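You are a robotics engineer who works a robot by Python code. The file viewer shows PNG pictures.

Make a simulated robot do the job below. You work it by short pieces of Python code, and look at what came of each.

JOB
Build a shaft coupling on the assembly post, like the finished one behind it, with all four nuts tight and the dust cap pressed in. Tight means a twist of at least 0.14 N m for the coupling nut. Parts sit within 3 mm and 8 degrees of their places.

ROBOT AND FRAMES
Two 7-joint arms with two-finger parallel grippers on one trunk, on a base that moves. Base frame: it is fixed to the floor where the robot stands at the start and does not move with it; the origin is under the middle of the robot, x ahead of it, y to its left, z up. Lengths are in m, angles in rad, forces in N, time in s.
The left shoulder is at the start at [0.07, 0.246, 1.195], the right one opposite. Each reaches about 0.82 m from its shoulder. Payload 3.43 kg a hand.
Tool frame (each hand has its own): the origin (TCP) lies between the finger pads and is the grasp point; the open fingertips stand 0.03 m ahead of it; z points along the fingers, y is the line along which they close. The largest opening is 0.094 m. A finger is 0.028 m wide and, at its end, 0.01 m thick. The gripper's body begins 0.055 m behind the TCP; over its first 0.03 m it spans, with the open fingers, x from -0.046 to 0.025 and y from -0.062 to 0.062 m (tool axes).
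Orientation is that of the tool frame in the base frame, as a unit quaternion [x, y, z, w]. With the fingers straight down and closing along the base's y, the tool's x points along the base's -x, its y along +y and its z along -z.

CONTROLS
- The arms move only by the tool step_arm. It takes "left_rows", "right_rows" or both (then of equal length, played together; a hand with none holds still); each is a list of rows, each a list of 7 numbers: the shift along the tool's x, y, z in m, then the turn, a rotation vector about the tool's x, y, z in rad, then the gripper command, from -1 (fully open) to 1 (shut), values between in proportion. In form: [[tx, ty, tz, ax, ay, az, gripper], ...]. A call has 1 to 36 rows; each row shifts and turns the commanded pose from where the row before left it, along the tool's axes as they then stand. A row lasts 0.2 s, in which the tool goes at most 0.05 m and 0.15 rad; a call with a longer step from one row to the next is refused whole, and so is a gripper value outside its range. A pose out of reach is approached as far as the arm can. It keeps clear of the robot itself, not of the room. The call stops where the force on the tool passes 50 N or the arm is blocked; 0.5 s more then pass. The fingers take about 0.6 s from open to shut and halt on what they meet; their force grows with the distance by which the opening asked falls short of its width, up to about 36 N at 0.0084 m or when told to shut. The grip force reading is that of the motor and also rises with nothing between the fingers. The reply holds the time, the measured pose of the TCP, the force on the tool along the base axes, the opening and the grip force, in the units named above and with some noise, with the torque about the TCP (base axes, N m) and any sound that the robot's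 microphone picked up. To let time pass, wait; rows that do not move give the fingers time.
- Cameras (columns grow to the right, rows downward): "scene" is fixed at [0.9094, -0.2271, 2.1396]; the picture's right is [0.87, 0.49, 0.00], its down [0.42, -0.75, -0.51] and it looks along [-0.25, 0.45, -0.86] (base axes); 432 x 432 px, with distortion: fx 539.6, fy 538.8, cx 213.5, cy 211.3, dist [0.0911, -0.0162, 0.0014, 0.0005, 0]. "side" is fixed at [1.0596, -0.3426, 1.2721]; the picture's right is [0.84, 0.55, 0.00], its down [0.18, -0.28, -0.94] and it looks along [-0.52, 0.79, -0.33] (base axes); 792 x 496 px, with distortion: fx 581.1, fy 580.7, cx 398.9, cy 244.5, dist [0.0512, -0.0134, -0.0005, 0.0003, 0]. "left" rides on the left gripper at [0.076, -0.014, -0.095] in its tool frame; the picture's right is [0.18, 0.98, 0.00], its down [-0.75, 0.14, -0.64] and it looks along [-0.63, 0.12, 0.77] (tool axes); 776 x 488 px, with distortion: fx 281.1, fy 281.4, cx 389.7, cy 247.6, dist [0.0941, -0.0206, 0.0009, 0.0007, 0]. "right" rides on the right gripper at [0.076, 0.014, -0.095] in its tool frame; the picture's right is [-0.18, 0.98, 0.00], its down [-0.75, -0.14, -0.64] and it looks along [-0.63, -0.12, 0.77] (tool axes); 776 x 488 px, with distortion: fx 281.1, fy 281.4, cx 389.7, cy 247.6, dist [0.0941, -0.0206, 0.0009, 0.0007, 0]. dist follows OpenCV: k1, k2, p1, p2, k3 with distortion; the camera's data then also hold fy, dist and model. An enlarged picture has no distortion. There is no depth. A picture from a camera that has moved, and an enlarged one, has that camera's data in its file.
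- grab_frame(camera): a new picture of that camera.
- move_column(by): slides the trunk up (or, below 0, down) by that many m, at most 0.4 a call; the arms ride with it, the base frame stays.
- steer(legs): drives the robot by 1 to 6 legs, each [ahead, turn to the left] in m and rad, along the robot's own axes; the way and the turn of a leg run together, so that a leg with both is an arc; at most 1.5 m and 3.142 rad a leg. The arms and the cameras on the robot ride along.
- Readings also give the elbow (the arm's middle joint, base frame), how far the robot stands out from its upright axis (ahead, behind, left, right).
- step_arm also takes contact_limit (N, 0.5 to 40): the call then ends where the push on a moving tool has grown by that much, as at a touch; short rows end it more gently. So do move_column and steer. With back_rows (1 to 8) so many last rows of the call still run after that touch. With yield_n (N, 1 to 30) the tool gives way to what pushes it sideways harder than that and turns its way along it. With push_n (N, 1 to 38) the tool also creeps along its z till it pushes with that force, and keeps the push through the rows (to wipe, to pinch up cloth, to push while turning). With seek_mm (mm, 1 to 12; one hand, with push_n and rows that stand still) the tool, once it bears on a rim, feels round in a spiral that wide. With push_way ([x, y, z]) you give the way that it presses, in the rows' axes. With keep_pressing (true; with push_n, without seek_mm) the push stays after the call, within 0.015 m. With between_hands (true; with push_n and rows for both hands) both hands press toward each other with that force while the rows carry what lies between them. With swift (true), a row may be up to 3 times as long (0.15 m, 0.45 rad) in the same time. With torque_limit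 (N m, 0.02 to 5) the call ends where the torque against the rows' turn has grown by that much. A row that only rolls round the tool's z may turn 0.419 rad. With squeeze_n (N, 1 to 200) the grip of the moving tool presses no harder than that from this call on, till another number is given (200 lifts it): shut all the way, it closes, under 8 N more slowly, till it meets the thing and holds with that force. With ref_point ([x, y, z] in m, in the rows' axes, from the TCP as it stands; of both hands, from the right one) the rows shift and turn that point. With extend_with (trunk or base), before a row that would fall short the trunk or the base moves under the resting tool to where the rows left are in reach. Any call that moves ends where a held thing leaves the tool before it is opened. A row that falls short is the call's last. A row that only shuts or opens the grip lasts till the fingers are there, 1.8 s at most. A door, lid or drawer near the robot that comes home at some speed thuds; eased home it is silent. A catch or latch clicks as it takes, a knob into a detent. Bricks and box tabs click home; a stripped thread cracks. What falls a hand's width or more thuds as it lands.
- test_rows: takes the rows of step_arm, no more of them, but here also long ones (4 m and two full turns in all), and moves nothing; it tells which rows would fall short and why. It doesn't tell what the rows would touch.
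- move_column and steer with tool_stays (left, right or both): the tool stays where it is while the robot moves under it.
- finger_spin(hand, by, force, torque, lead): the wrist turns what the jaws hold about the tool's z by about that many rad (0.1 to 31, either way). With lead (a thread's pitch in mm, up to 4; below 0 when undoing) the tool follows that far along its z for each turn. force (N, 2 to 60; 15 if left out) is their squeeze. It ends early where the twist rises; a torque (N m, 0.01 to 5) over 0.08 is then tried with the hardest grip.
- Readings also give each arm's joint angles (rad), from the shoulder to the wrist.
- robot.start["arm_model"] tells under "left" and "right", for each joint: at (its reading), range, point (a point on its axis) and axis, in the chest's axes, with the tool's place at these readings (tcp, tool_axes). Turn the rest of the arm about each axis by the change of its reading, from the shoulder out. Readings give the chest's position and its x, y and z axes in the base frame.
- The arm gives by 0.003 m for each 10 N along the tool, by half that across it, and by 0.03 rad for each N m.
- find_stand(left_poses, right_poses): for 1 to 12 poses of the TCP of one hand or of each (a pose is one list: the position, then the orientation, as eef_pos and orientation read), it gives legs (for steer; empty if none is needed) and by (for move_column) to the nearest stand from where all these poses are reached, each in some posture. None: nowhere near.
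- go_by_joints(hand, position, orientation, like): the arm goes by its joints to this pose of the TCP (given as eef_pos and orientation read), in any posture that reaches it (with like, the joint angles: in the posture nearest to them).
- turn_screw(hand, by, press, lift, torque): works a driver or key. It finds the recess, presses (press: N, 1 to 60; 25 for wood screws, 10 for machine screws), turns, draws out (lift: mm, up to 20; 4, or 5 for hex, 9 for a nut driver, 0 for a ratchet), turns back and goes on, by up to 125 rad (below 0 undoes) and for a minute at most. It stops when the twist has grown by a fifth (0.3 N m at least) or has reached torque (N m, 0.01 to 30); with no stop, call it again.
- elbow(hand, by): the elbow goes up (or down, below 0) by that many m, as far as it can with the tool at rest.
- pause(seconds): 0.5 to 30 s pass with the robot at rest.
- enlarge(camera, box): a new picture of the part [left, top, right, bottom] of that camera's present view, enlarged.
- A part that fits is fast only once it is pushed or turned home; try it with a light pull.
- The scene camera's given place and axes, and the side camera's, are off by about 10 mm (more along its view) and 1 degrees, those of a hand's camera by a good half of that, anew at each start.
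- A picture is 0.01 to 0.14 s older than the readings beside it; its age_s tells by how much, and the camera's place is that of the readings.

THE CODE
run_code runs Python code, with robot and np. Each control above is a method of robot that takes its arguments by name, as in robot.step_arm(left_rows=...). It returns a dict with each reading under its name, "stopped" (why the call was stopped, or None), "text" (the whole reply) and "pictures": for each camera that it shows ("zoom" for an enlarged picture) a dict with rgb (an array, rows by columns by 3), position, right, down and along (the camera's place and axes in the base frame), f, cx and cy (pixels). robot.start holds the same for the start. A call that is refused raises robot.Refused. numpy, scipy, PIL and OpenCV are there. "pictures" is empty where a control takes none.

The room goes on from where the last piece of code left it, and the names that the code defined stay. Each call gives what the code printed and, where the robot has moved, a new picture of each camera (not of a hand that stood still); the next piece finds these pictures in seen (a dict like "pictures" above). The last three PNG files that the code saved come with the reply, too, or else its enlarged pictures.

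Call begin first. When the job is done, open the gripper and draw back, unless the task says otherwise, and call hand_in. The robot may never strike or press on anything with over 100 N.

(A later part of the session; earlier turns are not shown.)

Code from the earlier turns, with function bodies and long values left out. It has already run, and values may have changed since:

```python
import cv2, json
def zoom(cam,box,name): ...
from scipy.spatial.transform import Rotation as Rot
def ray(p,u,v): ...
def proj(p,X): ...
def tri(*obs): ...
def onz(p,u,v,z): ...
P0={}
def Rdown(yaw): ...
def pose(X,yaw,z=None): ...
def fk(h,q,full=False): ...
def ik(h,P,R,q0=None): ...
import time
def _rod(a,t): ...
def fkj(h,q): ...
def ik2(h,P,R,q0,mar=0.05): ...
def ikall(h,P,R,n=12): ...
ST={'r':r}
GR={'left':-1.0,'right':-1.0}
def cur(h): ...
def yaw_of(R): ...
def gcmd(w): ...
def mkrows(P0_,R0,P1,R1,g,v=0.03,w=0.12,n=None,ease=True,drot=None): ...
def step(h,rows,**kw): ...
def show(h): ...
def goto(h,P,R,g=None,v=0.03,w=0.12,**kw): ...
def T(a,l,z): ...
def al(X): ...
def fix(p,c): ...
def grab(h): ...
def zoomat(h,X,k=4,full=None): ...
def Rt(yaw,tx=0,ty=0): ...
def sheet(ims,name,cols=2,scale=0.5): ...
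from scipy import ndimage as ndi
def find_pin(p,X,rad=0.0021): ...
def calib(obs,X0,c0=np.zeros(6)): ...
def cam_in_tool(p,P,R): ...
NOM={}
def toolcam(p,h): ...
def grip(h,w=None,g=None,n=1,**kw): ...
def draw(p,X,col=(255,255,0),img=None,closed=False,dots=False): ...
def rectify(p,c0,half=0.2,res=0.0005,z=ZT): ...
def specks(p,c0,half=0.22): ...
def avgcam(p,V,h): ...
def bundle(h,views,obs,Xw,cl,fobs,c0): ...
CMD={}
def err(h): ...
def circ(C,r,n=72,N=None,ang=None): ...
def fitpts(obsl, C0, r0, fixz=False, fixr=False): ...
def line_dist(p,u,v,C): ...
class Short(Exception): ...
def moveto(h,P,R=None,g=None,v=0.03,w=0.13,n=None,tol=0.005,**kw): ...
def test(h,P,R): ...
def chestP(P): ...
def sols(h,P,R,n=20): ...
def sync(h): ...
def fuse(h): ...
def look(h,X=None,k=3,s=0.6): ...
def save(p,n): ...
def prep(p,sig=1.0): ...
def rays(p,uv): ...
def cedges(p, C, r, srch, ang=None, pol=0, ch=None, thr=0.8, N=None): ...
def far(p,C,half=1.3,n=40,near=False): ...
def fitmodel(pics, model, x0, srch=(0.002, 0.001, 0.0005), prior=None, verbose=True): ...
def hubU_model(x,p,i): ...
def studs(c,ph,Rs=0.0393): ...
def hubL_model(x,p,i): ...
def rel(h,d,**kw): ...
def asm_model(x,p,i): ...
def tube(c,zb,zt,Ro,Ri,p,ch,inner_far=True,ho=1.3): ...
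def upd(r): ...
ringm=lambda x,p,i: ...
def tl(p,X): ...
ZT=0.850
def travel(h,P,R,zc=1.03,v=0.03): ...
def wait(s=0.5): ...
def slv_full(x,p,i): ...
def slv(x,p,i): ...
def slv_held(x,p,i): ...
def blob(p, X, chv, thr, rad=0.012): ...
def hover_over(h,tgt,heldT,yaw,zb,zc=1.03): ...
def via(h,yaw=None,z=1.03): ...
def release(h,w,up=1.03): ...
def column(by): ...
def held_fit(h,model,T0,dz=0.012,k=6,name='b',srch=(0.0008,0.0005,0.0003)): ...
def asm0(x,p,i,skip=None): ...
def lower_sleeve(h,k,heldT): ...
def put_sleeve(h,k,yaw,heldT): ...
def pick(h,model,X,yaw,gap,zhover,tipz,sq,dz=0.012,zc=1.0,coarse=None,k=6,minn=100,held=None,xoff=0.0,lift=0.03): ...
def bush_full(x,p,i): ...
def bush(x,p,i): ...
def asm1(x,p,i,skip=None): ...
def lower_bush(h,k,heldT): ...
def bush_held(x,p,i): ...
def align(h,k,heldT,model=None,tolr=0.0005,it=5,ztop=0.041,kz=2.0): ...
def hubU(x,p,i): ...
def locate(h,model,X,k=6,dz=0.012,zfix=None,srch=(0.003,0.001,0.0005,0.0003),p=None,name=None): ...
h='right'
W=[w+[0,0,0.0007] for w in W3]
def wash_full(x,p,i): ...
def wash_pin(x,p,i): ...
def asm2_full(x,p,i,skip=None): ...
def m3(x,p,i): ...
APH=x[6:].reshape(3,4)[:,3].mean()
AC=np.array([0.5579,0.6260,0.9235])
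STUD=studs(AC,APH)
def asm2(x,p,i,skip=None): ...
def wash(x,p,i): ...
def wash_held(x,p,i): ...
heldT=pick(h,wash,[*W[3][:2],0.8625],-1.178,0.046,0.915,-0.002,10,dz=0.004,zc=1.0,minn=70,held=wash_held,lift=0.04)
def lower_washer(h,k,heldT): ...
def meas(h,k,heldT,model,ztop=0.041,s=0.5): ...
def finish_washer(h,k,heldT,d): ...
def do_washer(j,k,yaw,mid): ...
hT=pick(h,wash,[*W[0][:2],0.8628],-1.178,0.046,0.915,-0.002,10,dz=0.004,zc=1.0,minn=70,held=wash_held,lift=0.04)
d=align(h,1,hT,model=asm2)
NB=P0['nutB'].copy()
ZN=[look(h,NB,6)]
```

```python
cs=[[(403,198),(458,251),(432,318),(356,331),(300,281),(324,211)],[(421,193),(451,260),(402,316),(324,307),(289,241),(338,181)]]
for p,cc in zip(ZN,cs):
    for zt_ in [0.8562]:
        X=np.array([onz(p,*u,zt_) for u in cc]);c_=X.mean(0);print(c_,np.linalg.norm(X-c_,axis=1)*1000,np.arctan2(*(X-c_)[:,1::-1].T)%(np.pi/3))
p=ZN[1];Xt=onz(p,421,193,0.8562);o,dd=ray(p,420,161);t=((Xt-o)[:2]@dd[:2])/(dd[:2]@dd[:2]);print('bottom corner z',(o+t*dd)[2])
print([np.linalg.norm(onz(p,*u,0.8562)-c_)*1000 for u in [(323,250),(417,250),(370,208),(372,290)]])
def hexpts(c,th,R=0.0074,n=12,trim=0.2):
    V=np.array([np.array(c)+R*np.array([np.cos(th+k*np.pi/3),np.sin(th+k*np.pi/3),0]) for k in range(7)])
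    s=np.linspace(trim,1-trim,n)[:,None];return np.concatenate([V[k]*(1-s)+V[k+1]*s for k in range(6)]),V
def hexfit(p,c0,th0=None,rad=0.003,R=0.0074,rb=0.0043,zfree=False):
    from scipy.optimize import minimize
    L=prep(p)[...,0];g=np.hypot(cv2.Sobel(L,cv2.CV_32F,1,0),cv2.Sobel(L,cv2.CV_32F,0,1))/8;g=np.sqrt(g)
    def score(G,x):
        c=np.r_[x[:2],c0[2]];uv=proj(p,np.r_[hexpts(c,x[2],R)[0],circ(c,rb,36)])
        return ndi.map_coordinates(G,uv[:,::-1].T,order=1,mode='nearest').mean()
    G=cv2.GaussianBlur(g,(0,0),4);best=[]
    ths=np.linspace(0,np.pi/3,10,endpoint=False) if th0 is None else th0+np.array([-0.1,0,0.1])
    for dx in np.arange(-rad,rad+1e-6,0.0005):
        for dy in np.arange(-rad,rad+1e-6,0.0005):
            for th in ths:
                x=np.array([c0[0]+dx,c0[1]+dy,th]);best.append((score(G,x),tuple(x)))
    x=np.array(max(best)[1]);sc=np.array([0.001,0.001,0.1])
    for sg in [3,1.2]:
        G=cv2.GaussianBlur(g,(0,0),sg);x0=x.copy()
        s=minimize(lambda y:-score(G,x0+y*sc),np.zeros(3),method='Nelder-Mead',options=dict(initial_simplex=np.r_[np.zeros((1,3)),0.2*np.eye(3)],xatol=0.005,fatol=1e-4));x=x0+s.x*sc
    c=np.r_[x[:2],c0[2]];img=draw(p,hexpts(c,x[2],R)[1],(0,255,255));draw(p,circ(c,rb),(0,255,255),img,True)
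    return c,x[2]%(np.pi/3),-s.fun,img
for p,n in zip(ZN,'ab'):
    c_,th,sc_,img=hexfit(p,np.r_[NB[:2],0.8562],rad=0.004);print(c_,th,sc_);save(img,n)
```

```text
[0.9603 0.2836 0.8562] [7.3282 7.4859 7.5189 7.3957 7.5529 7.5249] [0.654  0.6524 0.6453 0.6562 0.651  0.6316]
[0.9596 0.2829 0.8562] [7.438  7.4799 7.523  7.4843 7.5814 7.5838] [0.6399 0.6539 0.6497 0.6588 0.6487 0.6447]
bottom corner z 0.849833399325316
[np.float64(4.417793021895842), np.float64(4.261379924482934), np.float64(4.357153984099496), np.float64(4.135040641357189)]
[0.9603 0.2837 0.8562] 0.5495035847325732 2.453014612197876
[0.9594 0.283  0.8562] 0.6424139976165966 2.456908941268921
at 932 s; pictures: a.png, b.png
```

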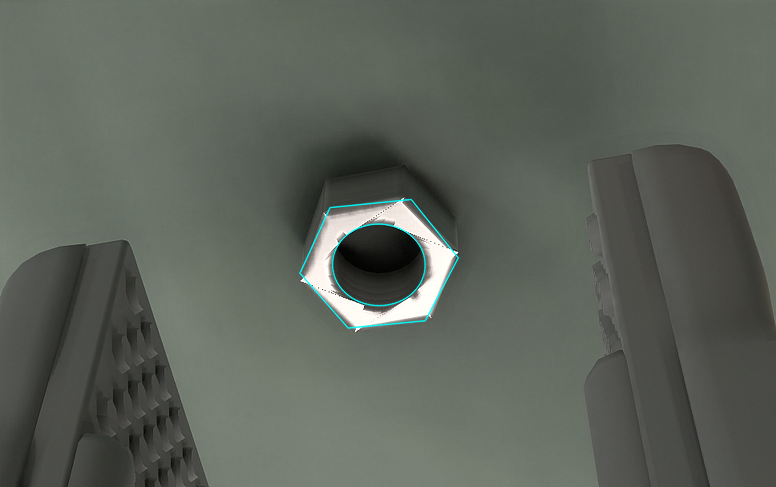

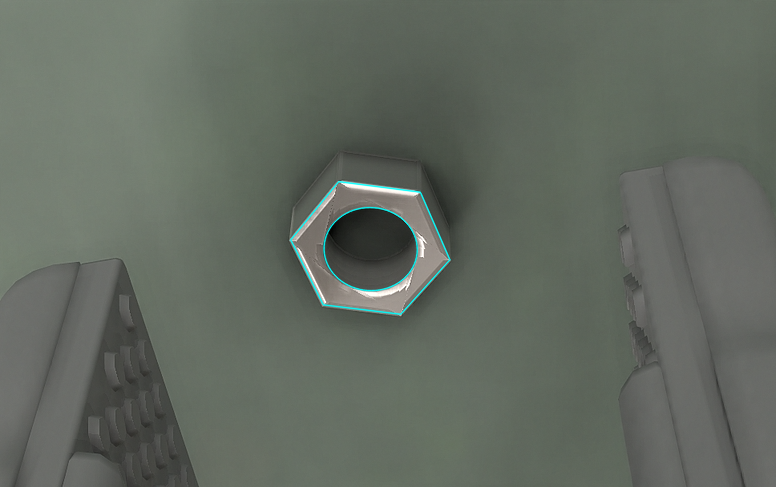

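```python
XOFF=0.0065
def nearest(th,ref,per=np.pi/3): return ref+((th-ref+per/2)%per-per/2)
def held_nut(h,T0,name='b'):
    P,R=CMD[h];p=look(h,P+R.apply(T0),6)
    top=p['tcp']+p['Rtool'].apply(np.array(T0)-[0,0,0.0064])
    x,inf=fitmodel([p],lambda x,p,i:[dict(C=np.array(x),r=0.0043,pol=1)],top,srch=(0.001,0.0005,0.0003),verbose=False,prior=lambda x:[tl(p,x)[1]*2000,(x[2]-top[2])*3000])
    Th=tl(p,x)+[0,0,0.0064];img=inf['ims'][0];draw(p,hexpts(x,yaw_of(p['Rtool']),0.0075)[1],(255,255,0),img);save(img,name)
    print('  held nut',(Th*1000).round(2),inf['n'],'inl %.2f'%inf['inl']);return Th
def pick_nut(h,X,yawref,zc,tipz=0.0013):
    X=np.r_[X[:2],ZT+0.0064]
    if abs(GR[h]-gcmd(0.032))>1e-3:grip(h,0.032)
    travel(h,np.r_[X[:2],0.905],yawref,zc=zc)
    p=look(h,X,6);c_,th,sc_,img=hexfit(p,X,rad=0.006,R=0.0075);save(img,'a');print('  nut',c_,th,sc_);assert sc_>1.6
    yaw=nearest(th,yawref);R=Rdown(yaw)
    Pk=CMD[h][0]+(c_-p['tcp'])-R.apply([XOFF,0,0])+[0,0,-0.0064+tipz+0.0303]
    moveto(h,np.r_[Pk[:2],0.905],R)
    r=moveto(h,Pk+[0,0,0.007],v=0.005,contact_limit=3);assert not r['stopped']
    p=look(h,c_,6);c_,th,sc_,img=hexfit(p,c_,rad=0.002,R=0.0075);save(img,'a');t_=tl(p,c_);print('  nut',c_,nearest(th,yaw)-yaw,sc_,t_*1000);assert sc_>1.6
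    d=R.apply([t_[0]-XOFF,t_[1],0]);assert np.linalg.norm(d)<0.003
    Pk=CMD[h][0]+d;moveto(h,Pk,nearest(th,yaw),n=2)
    r=moveto(h,Pk-[0,0,0.012],v=0.0012,contact_limit=2.5);assert r['stopped'];print('  touch',cur(h)[0])
    assert cur(h)[0][2]<ZT+0.0303+0.002
    rel(h,[0,0,tipz+0.0003],n=1)
    p=look(h,c_,6);c_,th,sc_,img=hexfit(p,c_,rad=0.0015,R=0.0075);save(img,'a');t_=tl(p,c_);print('  nut',c_,nearest(th,yaw_of(p['Rtool']))-yaw_of(p['Rtool']),sc_,t_*1000)
    assert abs(t_[0]-XOFF)<0.002 and abs(t_[1])<0.003
    grip(h,g=1,squeeze_n=15);wait(0.5);show(h)
    rel(h,[0,0,0.03],v=0.008);show(h)
    return held_nut(h,[t_[0],0,t_[2]+0.0064])
hT=pick_nut(h,[0.9598,0.2832],-1.4,0.905)
zoom('side',[600,350,670,410],'c.png')
```

```text
nut [0.96   0.2838 0.8564] 0.6574362890277923 2.4513070583343506
  nut [0.9598 0.2839 0.8564] -0.003902210489012514 2.434750556945801 [ 6.2449  0.8468 32.4624]
STOP: stopped in row 12 (right hand): the force on the tool changed by as much as was asked; the commanded pose now lies on the row's line, as far along as the tool got
  touch [0.9612 0.2769 0.8795]
  nut [0.9602 0.284  0.8564] -0.13405345373097788 2.3091933727264404 [ 6.4925 -0.9152 25.8615]
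right [0.9623 0.2777 0.8819] yaw -1.439 tilt [0.003 0.003] F [0.0, 0.16, 0.23] T [0.0, -0.05, -0.02] gap 0.0125 gf 12.8 q [1.887, 0.651, 0.618, 1.136, 1.854, 1.227, -1.452]
right [0.9613 0.277  0.912 ] yaw -1.439 tilt [0.004 0.002] F [0.5, -0.6, -0.7] T [-0.02, 0.04, -0.03] gap 0.0125 gf 12.5 q [1.958, 0.665, 0.607, 1.173, 1.838, 1.279, -1.461]
  held nut [ 6.04  0.02 32.26] 58 inl 0.65
at 949 s; pictures: scene, right, side, a.png, b.png, c.png
```

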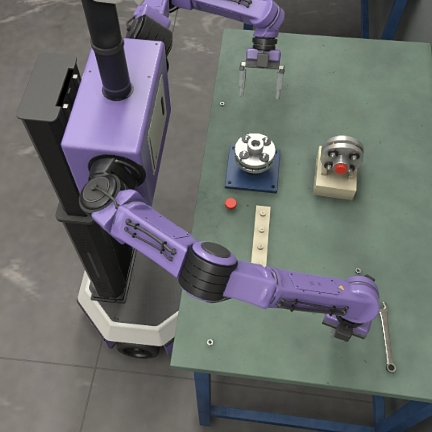

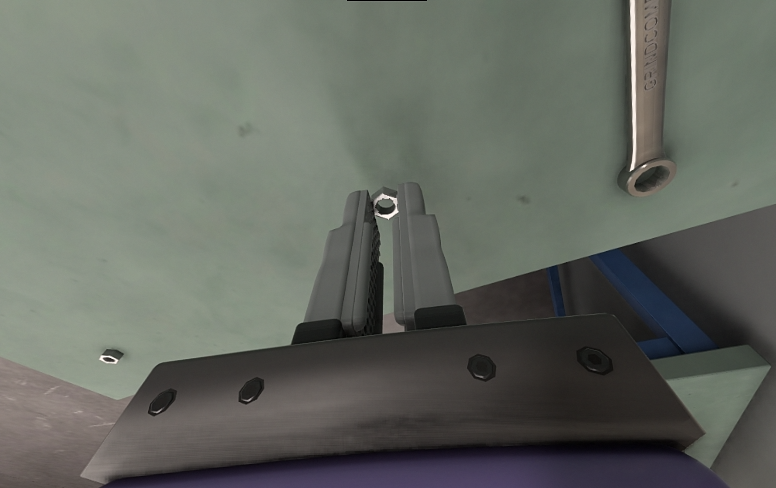

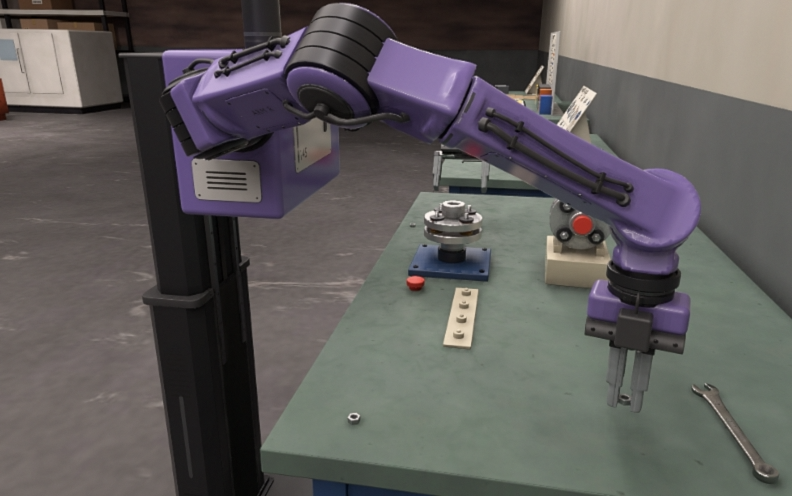

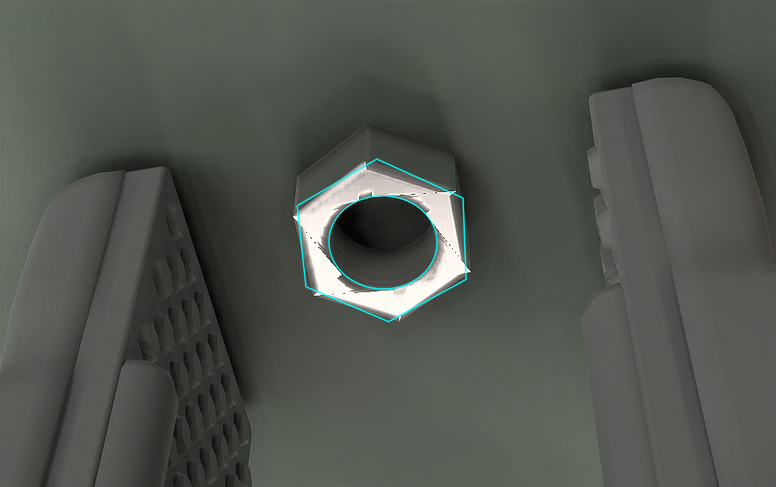

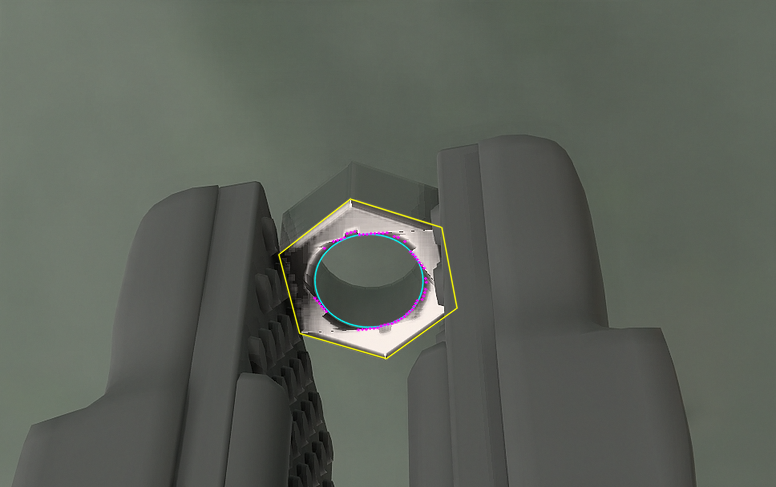

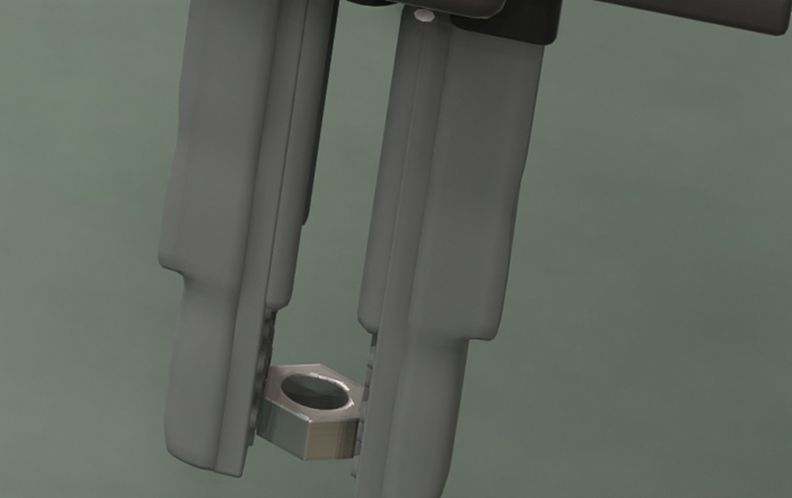

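```python
moveto(h,T(0.93,-0.05,0.99));via(h,-0.2,1.04)
k=0;y0=APH+np.pi/6
hover_over(h,STUD[k],hT,y0,0.9645+0.004,zc=1.04)
d=align(h,k,hT,model=asm2,tolr=0.0004,it=6)
Pk=CMD[h][0].copy()
r=moveto(h,Pk+[0,0,d[2]-0.008],v=0.0008,contact_limit=2.5);wait(0.5);show(h)
d=meas(h,k,hT,asm2)
save(zoomat(h,STUD[k]+[0,0,0.043],6),'b');zoom('side',[445,195,495,235],'c.png')
```

```text
asm [ 0.5582  0.626   0.9239 -0.4224] n 297 inl 0.75 d mm [ 0.28 -0.18 -4.  ]
STOP: stopped in row 15 (right hand): the force on the tool changed by as much as was asked; the commanded pose now lies on the row's line, as far along as the tool got
right [0.5986 0.6098 0.9916] yaw 0.098 tilt [-0.002 -0.004] F [0.32, -0.51, 0.07] T [-0.01, 0.01, -0.03] gap 0.0125 gf 12.6 q [2.159, 0.003, 1.068, 1.691, 1.819, 1.286, -1.822]
  asm [ 0.5572  0.6256  0.9233 -0.4244] n 288 inl 0.78 d mm [ 0.4  -0.2   4.18]
at 965 s; pictures: scene, right, side, a.png, b.png, c.png
```

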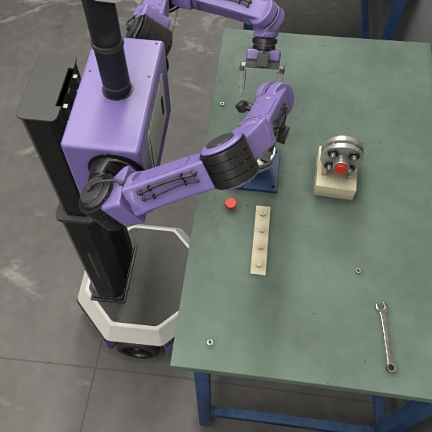

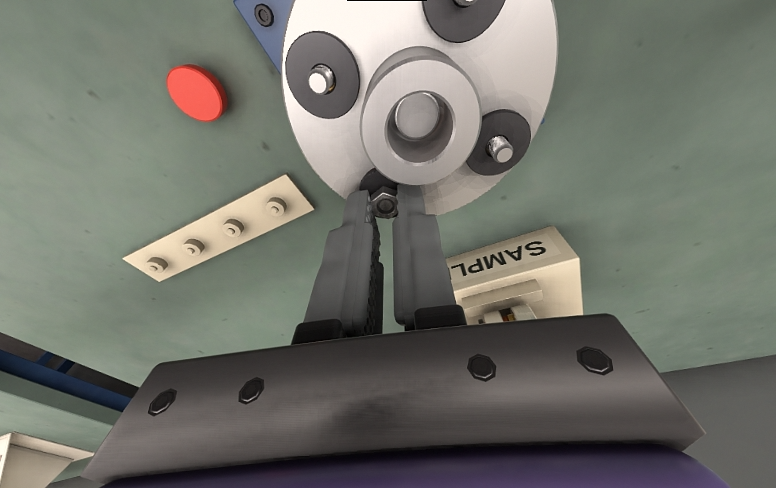

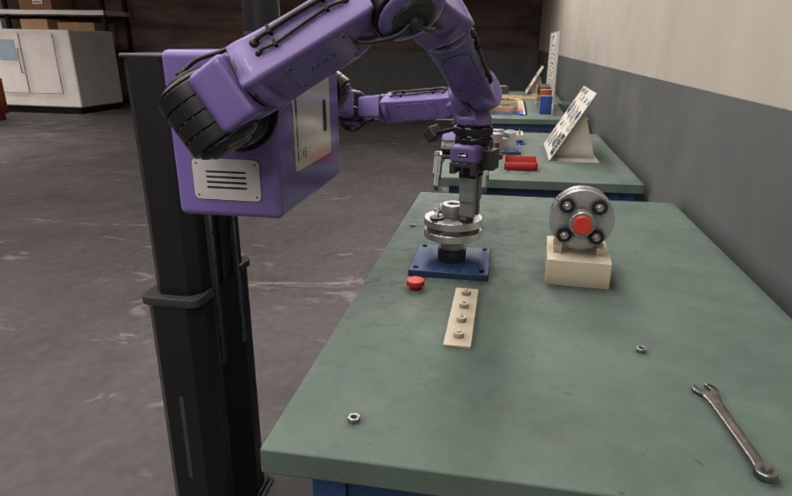

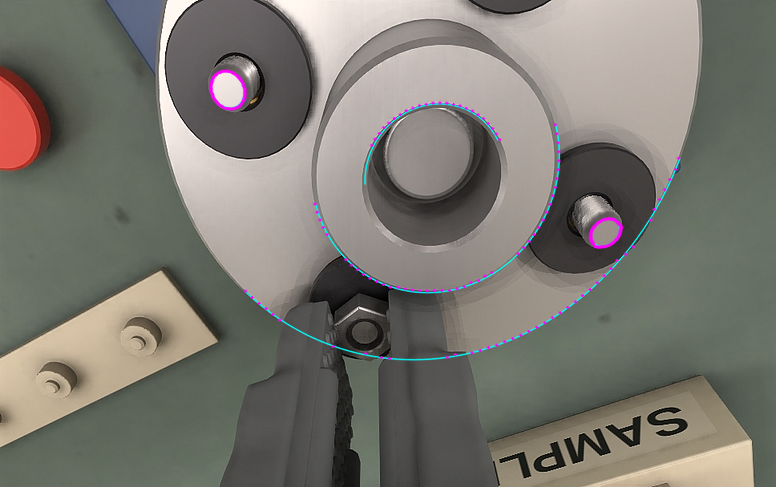

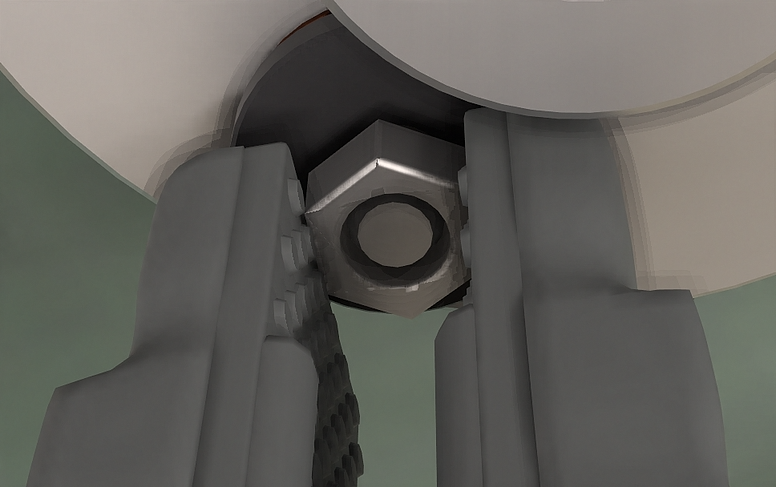

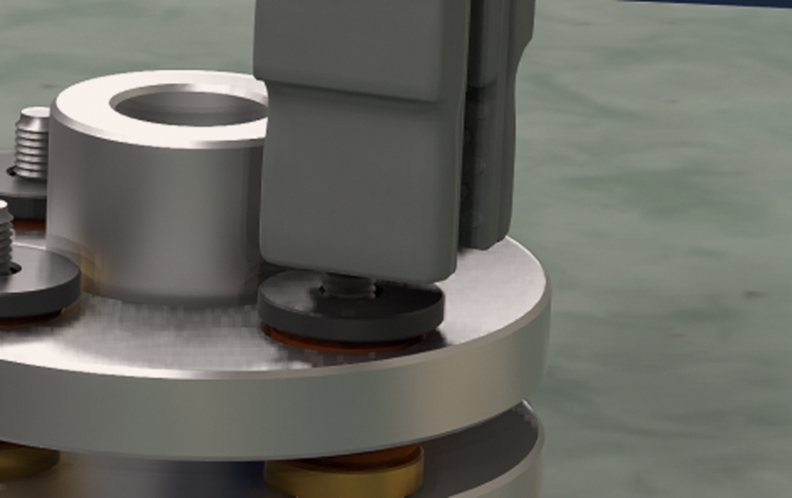

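```python
def arc_rows(P0_,R0,piv,dyaw,dz,g,n=8,shift=np.zeros(3)):
    # turn about the vertical through piv by dyaw (base z), sinking dz
    wt=np.ones(n)
    if n>=6:wt[0]=wt[-1]=0.7
    cum=np.r_[0,np.cumsum(wt)/wt.sum()];Ps=[];Rs=[]
    for s in cum:
        Rz=Rot.from_euler('z',dyaw*s);Ps.append(np.r_[piv[:2],0]+Rz.apply(P0_-np.r_[piv[:2],0])+s*(np.array([0,0,dz])+shift));Rs.append(Rz*R0)
    rows=[[float(v) for v in np.r_[Rs[i].inv().apply(Ps[i+1]-Ps[i]),(Rs[i].inv()*Rs[i+1]).as_rotvec(),g]] for i in range(n)]
    return rows,Ps[-1],Rs[-1]
def arc(h,piv,dyaw,dz,g=None,n=8,shift=np.zeros(3),**kw):
    if g is None:g=GR[h]
    rows,P,R=arc_rows(*CMD[h],piv,dyaw,dz,g,n,shift)
    r=step(h,rows,**kw)
    if r['stopped']: sync(h)
    else:
        assert np.linalg.norm(cur(h)[0]-P)<0.006 and (cur(h)[1]*R.inv()).magnitude()<0.05
        CMD[h]=(P,R)
    return r
def ft(h,n=3):
    F=[];Tq=[]
    for i in range(n):
        r=wait(0.5);F.append(r[h+'_mean force']);Tq.append(r[h+'_wrist_torque'])
    return np.mean(F,0),np.mean(Tq,0)
piv=CMD[h][0]+CMD[h][1].apply(hT)+np.r_[d[:2]*0.5,0]
rel(h,np.r_[d[:2]*0.5,-0.0007],n=1);print(ft(h));show(h)
r=arc(h,piv,-np.pi/3,-0.0002,torque_limit=0.12);print(ft(h));show(h)
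d=meas(h,k,hT,asm2)
save(zoomat(h,STUD[k]+[0,0,0.043],6),'b');zoom('side',[445,195,495,235],'c.png')
```

```text
(array([ 0.2067, -0.6533,  2.8667]), array([ 0.0067,  0.0167, -0.0067]))
right [0.5986 0.6098 0.9916] yaw 0.098 tilt [-0.002 -0.004] F [0.27, -0.8, 2.46] T [0.03, 0.02, 0.02] gap 0.0125 gf 12.7 q [2.159, 0.003, 1.068, 1.691, 1.817, 1.286, -1.822]
(array([-0.36  ,  1.8467,  3.47  ]), array([0.07, 0.01, 0.  ]))
right [0.5974 0.6055 0.9921] yaw -0.956 tilt [-0.004  0.005] F [-0.72, 2.14, 3.71] T [0.08, 0.02, -0.03] gap 0.0125 gf 12.0 q [2.218, -0.005, 1.023, 1.726, 1.904, 1.213, -0.768]
  asm [ 0.558   0.6262  0.9233 -0.4246] n 360 inl 0.92 d mm [ 0.1  -0.63  4.4 ]
at 971 s; pictures: scene, right, side, a.png, b.png, c.png
```

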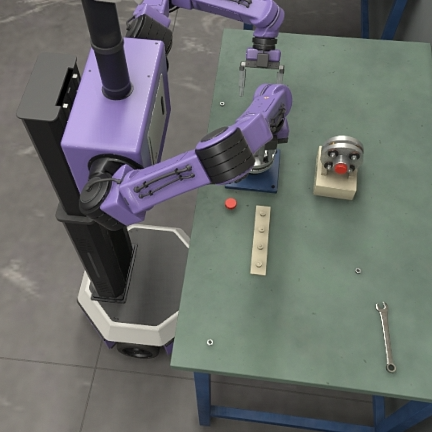

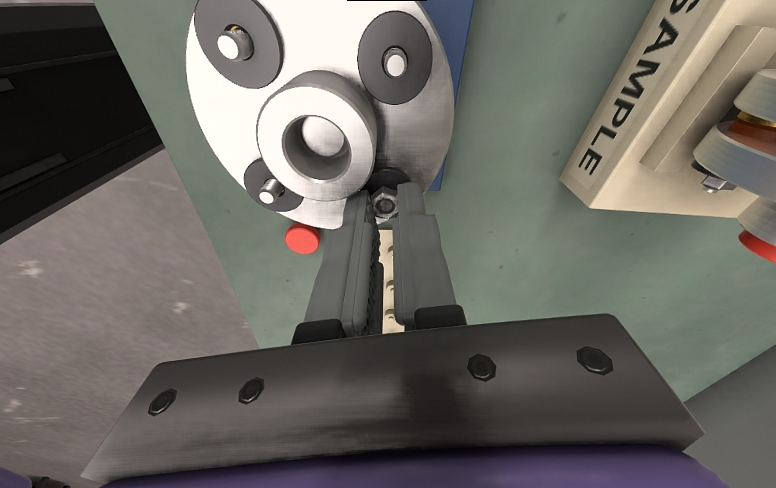

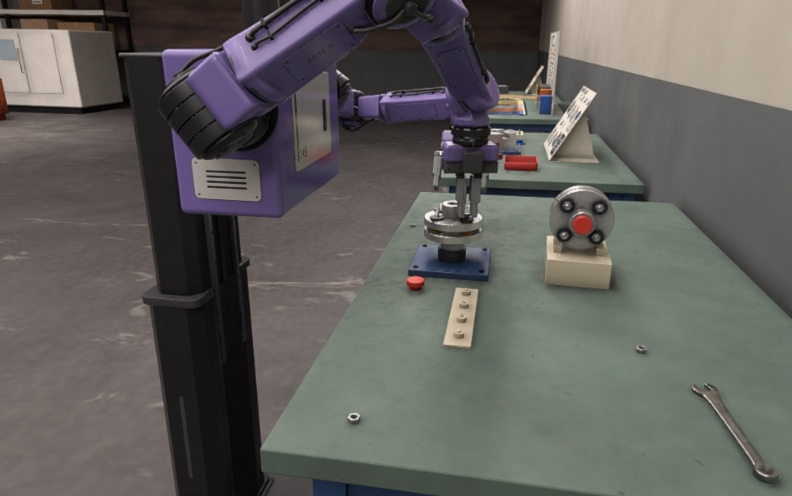

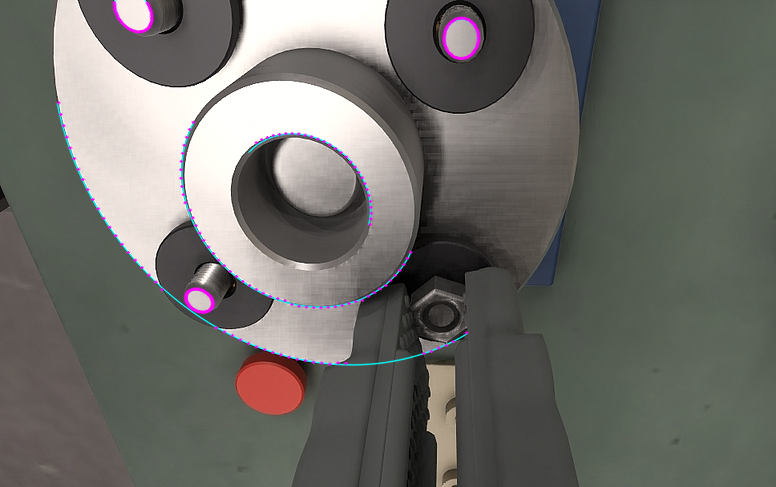

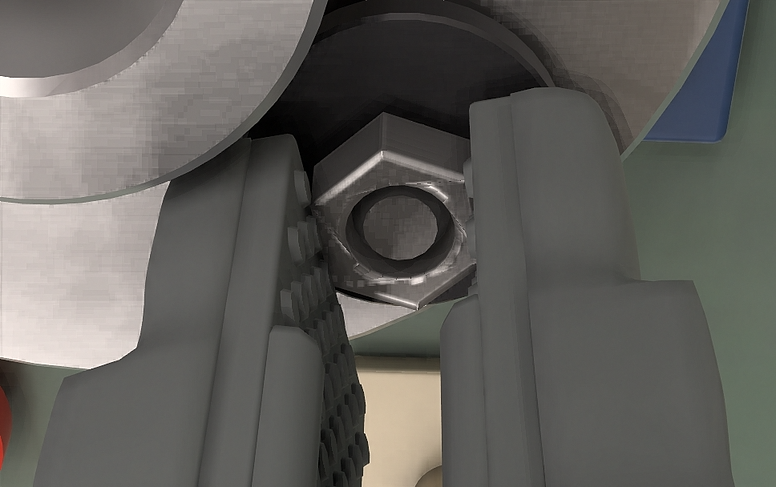

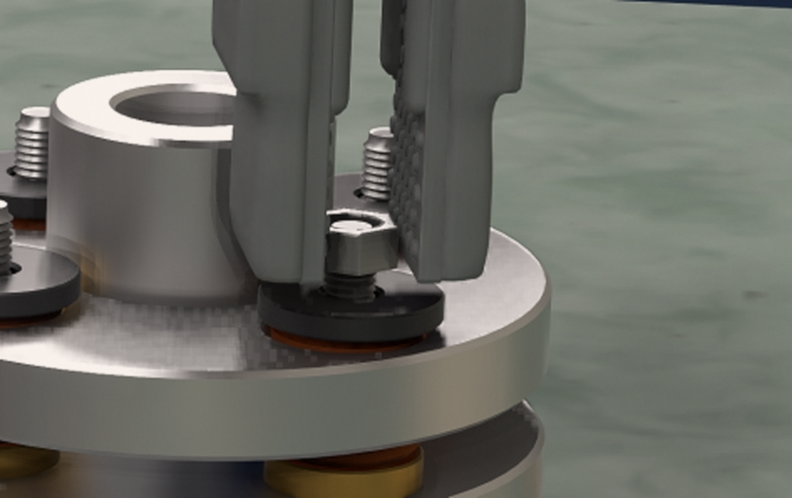

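```python
rel(h,[0,0,0.002],n=2);print('pull',ft(h,2));show(h)
rel(h,[0,0,-0.002],n=2);print('push',ft(h,2))
def nutpose(h,k,zb,name='b',th0=None):
    # stud top and nut top in one close picture -> nut bottom above the washer, axis in tool frame
    top=STUD[k]+[0,0,0.041];p=look(h,top,6,s=0.5)
    return p
def stroke(h,piv,pitch=0.00125,push=0.0004,tq=0.1,sq=15,dz=0.0,shift=np.zeros(3)):
    grip(h,0.021)
    arc(h,piv,np.pi/3,push+dz,shift=shift);piv=piv+shift
    grip(h,g=1,squeeze_n=sq)
    gap=ST['r'][h+'_finger_gap']
    r=arc(h,piv,-np.pi/3,-pitch/6-push,torque_limit=tq)
    print('gap %.4f %.4f'%(gap,r[h+'_finger_gap']),'z %.4f'%cur(h)[0][2],'cmd %.4f'%CMD[h][0][2],'yaw %.3f'%yaw_of(cur(h)[1]),'F',r[h+'_force'],'T',r[h+'_wrist_torque'])
    return r,piv
t=time.time();t0=ST['r']['time_s']
for i in range(5):
    r,piv=stroke(h,piv,dz=-0.0005 if i==0 else 0)
    if r['stopped']:break
print(time.time()-t,ST['r']['time_s']-t0)
d=meas(h,k,hT,asm2)
save(zoomat(h,STUD[k]+[0,0,0.043],6),'b');zoom('side',[445,195,495,235],'c.png')
```

```text
pull (array([-1.64 ,  1.77 , -2.155]), array([ 0.05 ,  0.065, -0.02 ]))
right [0.5974 0.6055 0.9921] yaw -0.951 tilt [-0.005  0.003] F [-1.84, 1.99, -2.41] T [0.05, 0.05, 0.0] gap 0.0125 gf 13.3 q [2.218, -0.005, 1.023, 1.726, 1.904, 1.215, -0.773]
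push (array([-1.415,  1.27 ,  2.63 ]), array([ 0.025,  0.055, -0.01 ]))
gap 0.0128 0.0128 z 0.9918 cmd 0.9905 yaw -0.947 F [0.1, 2.0, 0.2] T [0.02, 0.0, -0.01]
gap 0.0125 0.0125 z 0.9911 cmd 0.9902 yaw -0.947 F [0.2, 3.0, 1.0] T [0.03, 0.02, 0.02]
gap 0.0125 0.0125 z 0.9910 cmd 0.9900 yaw -0.949 F [1.9, 0.4, 0.7] T [0.02, -0.01, 0.01]
gap 0.0126 0.0126 z 0.9907 cmd 0.9898 yaw -0.947 F [1.2, -0.8, 0.6] T [-0.03, 0.0, -0.02]
gap 0.0127 0.0127 z 0.9908 cmd 0.9896 yaw -0.951 F [2.7, 0.2, 0.9] T [0.01, -0.03, -0.01]
60.717254400253296 34.19999999999993
  asm [ 0.5577  0.6254  0.9237 -0.4401] n 351 inl 0.80 d mm [ 1.25 -2.11  6.23]
at 1009 s; pictures: scene, side, a.png, b.png, c.png
```

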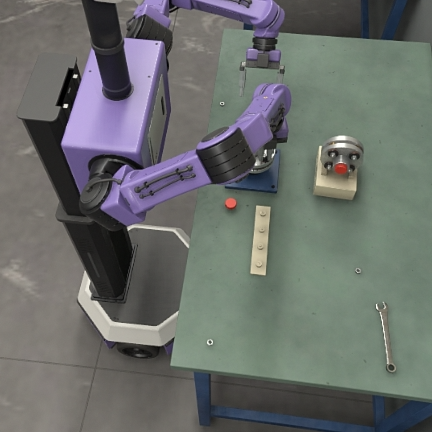

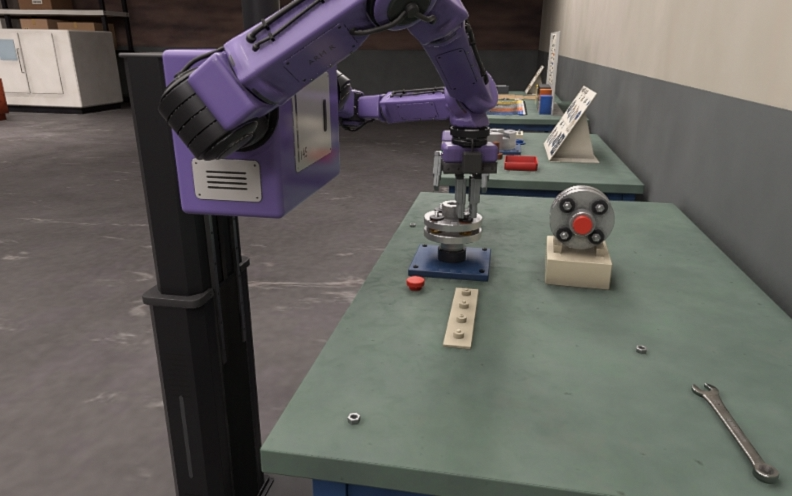

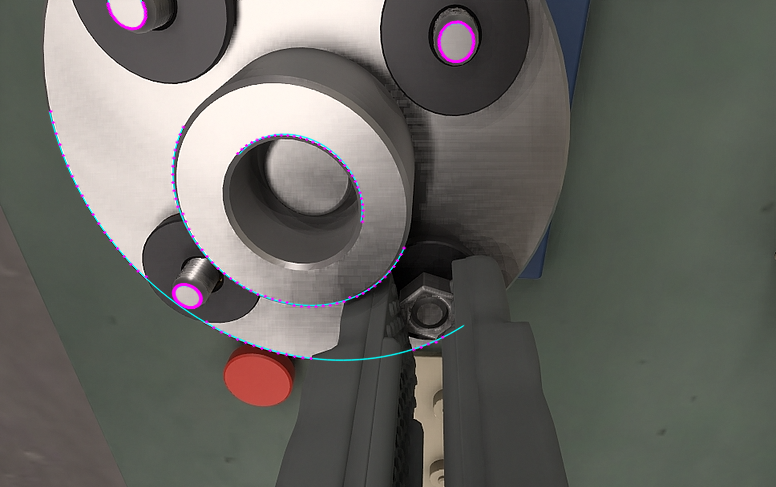

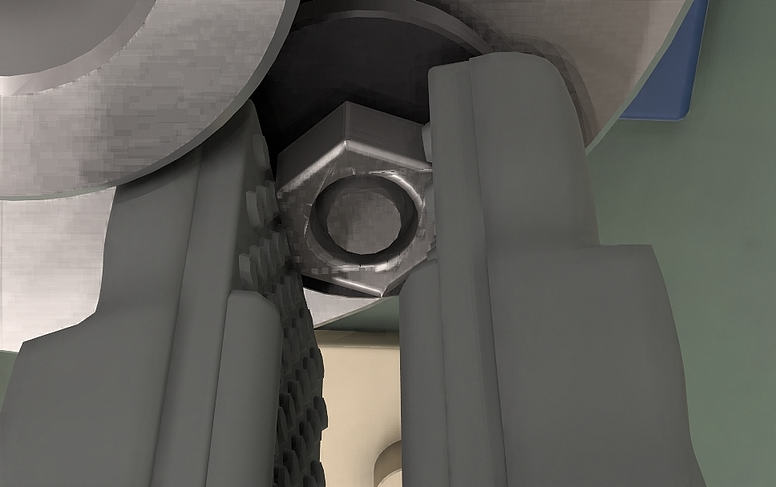

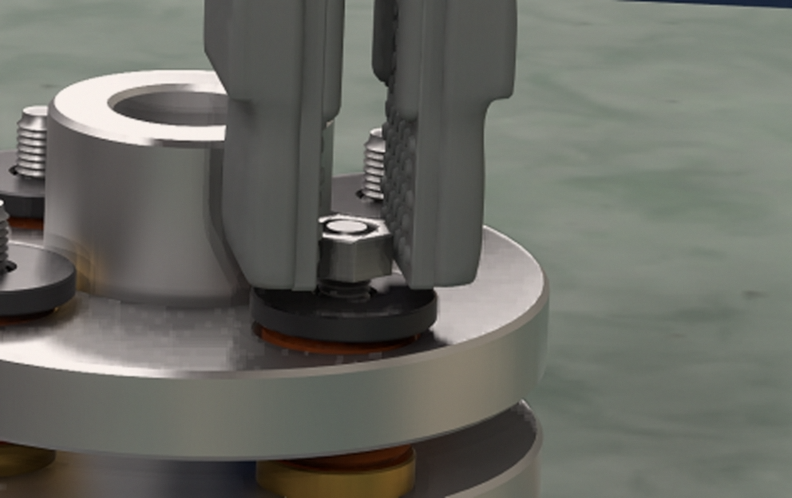

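```python
def stud_meas(h,k,s=0.5):
    global APH,STUD
    pz=look(h,0.5*(AC+STUD[k])+[0,0,0.03],2.0,s=s) if False else look_nf(h,0.5*(AC+STUD[k])+[0,0,0.03],2.0,s)
    best=None
    for sr in [(0.0015,0.0005,0.0003),(0.0007,0.0004,0.0003)]:
        xa,inf=fitmodel([pz],lambda x,p,i:asm2(x,p,i,k),[*AC,APH],srch=sr,verbose=False,prior=lambda x:[(x[2]-AC[2])*500])
        if best is None or inf['n']*inf['inl']>best[1]['n']*best[1]['inl']:best=(xa,inf)
    xa,inf=best;save(inf['ims'][0],'a')
    assert inf['n']>120 and inf['inl']>0.5
    APH=0.5*(APH+xa[3]);STUD=studs(AC,APH)
    return tl(pz,studs(xa[:3],xa[3])[k]+[0,0,0.041]),xa,inf
def look_nf(h,X,k,s=0.5):
    wait(s);P,R=cur(h);f=seenfull[h]=grab(h)
    p=zoomat(h,X,k,f)
    M=np.array([p['right'],p['down'],p['along']]).T;N=np.array([NOM[h][k] for k in ['right','down','along']]).T
    off=M@N.T@NOM[h]['position'];q=dict(p);q['tcp']=(P+p['position']-off)/2;q['position']=q['tcp']+off;q['Rtool']=Rot.from_matrix(M@N.T)
    return fix(q,h)
seenfull={}
APH=-0.44;STUD=studs(AC,APH)
err(h)
grip(h,0.021);t_,xa,inf=stud_meas(h,k);print('open, end  ',t_*1000,xa);err(h)
arc(h,piv,np.pi/3,0.0004);t_,xa,inf=stud_meas(h,k);print('open, start',t_*1000,xa);err(h)
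arc(h,piv,-np.pi/3,-0.0004);t_,xa,inf=stud_meas(h,k);print('open, end  ',t_*1000,xa);err(h)
arc(h,piv,np.pi/3,0.0004);t_,xa,inf=stud_meas(h,k);print('open, start',t_*1000,xa);err(h)
print(piv,CMD[h][0],CMD[h][1].inv().apply(piv-CMD[h][0]))
```

```text
err mm [-0.4  0.6  0.9] rot mrad [ 2. -5.  1.]
open, end   [ 3.1551  0.4799 25.8155] [ 0.5575  0.626   0.924  -0.4447]
err mm [-1.7  1.7  0.5] rot mrad [-1.  3. -0.]
open, start [ 3.2777 -2.3205 26.6495] [ 0.5576  0.6267  0.9231 -0.4425]
err mm [-2.3  2.6  0.2] rot mrad [-5.  1.  4.]
open, end   [ 2.864   0.8972 26.2966] [ 0.5573  0.626   0.9243 -0.442 ]
err mm [-2.7  1.5  1.8] rot mrad [-2. -3.  4.]
open, start [ 3.3391 -2.7471 25.9734] [ 0.557   0.6266  0.9244 -0.4423]
err mm [-2.8  1.7  1. ] rot mrad [-0. -3.  4.]
[0.5927 0.609  0.9594] [0.5983 0.6102 0.9903] [ 0.0056 -0.0006  0.031 ]
at 1018 s; pictures: scene, right, side, a.png
```

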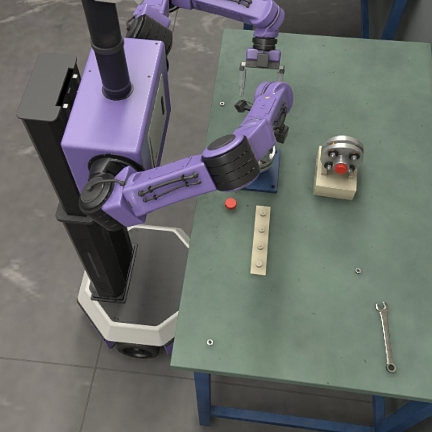

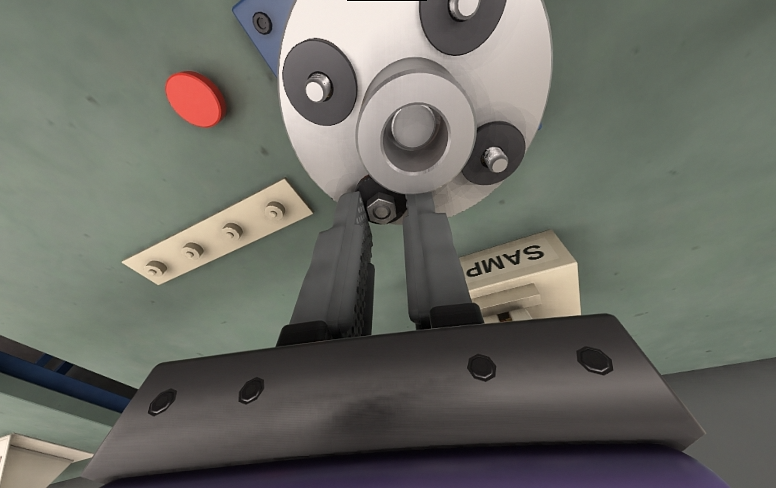

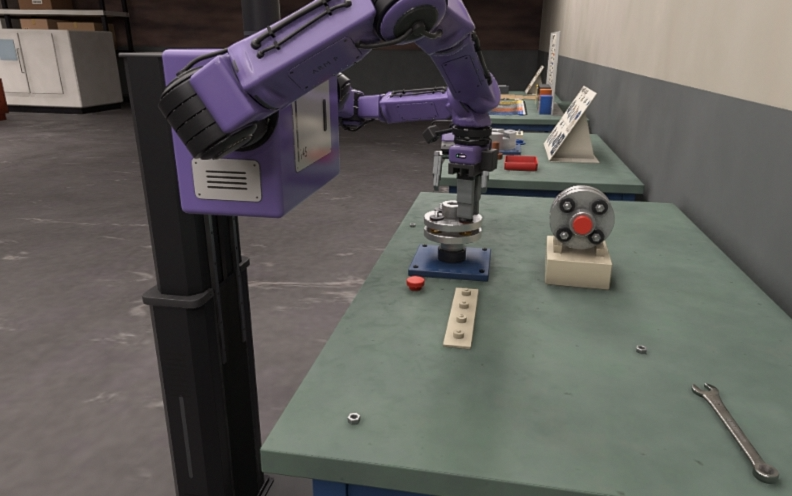

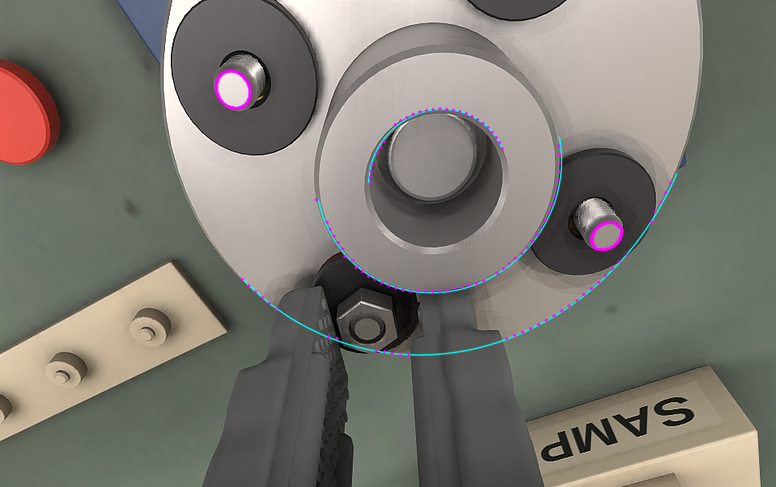

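```python
TZ=0.0210
def recentre(h,k,tol=0.0011,it=4,verbose=False):
    for i in range(it):
        t_,xa,inf=stud_meas(h,k);e=t_-[XOFF,0,TZ]
        if verbose:print('   centre',(t_*1000).round(2))
        assert np.abs(e[:2]).max()<0.005 and abs(e[2])<0.009
        if np.abs(e).max()<tol or i==it-1:break
        rel(h,CMD[h][1].apply(e)*0.85,n=2,tol=0.008)
    return t_,e
def stroke(h,k,e_prev=np.zeros(3),tq=0.1,sq=15,first=False,ang=np.pi/3,n=8):
    if not first:
        grip(h,0.0215)
        P,R=CMD[h];y_now=yaw_of(R);y_t=nearest(NUTY[k],APH+k*np.pi/2+np.pi/6) if False else NUTY[k]
        dy=(y_t-y_now+np.pi)%(2*np.pi)-np.pi
        sh=Rdown(y_t).apply(e_prev)*0.6
        arc(h,P+R.apply([XOFF,0,0]),dy,0.0003,shift=sh,n=max(2,int(np.ceil(abs(dy)/0.135))))
    t_,e=recentre(h,k)
    grip(h,g=1,squeeze_n=sq);gap=ST['r'][h+'_finger_gap'];F0=ST['r'][h+'_force']
    P,R=CMD[h]
    r=arc(h,P+R.apply([t_[0],0,0]),-ang,-0.0003*ang/(np.pi/3),torque_limit=tq,n=n)
    print('t',(t_*1000).round(1),'ph %.3f'%APH,'gap %.4f %.4f'%(gap,r[h+'_finger_gap']),'yaw %.3f'%yaw_of(cur(h)[1]),'F0',F0,'F',r[h+'_force'],'Tz',r[h+'_wrist_torque'][2])
    return r,e
NUTY={0:yaw_of(CMD[h][1])}
wait(0.5);P_,R_=cur(h);CMD[h]=(P_,CMD[h][1])
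recentre(h,k,verbose=True)
r,e=stroke(h,k,first=True)
for i in range(5):
    if r['stopped']:break
    r,e=stroke(h,k,e)
save(zoomat(h,STUD[k]+[0,0,0.043],6),'b');zoom('side',[445,195,495,235],'c.png')
```

```text
centre [ 3.33 -2.76 26.11]
   centre [ 5.88  0.05 21.93]
t [ 5.9  0.  22.1] ph -0.442 gap 0.0126 0.0126 yaw -0.951 F0 [0.7, -1.6, 1.2] F [1.3, -0.8, -0.7] Tz 0.0
t [ 6.3 -0.4 21.9] ph -0.444 gap 0.0124 0.0124 yaw -0.950 F0 [1.1, -0.6, 0.2] F [0.3, -1.7, 0.5] Tz 0.0
t [ 6.4 -0.9 21.4] ph -0.442 gap 0.0127 0.0127 yaw -0.949 F0 [1.5, 0.6, 0.2] F [0.5, -0.7, -0.2] Tz 0.01
t [ 6.4 -0.3 21.3] ph -0.439 gap 0.0127 0.0127 yaw -0.949 F0 [0.1, -0.7, 0.2] F [-0.8, -0.5, -1.8] Tz 0.08
t [ 6.4 -0.3 22. ] ph -0.440 gap 0.0129 0.0129 yaw -0.951 F0 [-0.2, -0.3, 0.3] F [1.2, -0.8, 0.9] Tz -0.02
t [ 7.   0.3 21.7] ph -0.443 gap 0.0125 0.0125 yaw -0.947 F0 [0.4, -0.7, 0.4] F [-1.0, -0.5, -0.6] Tz 0.01
at 1063 s; pictures: scene, right, side, a.png, b.png, c.png
```

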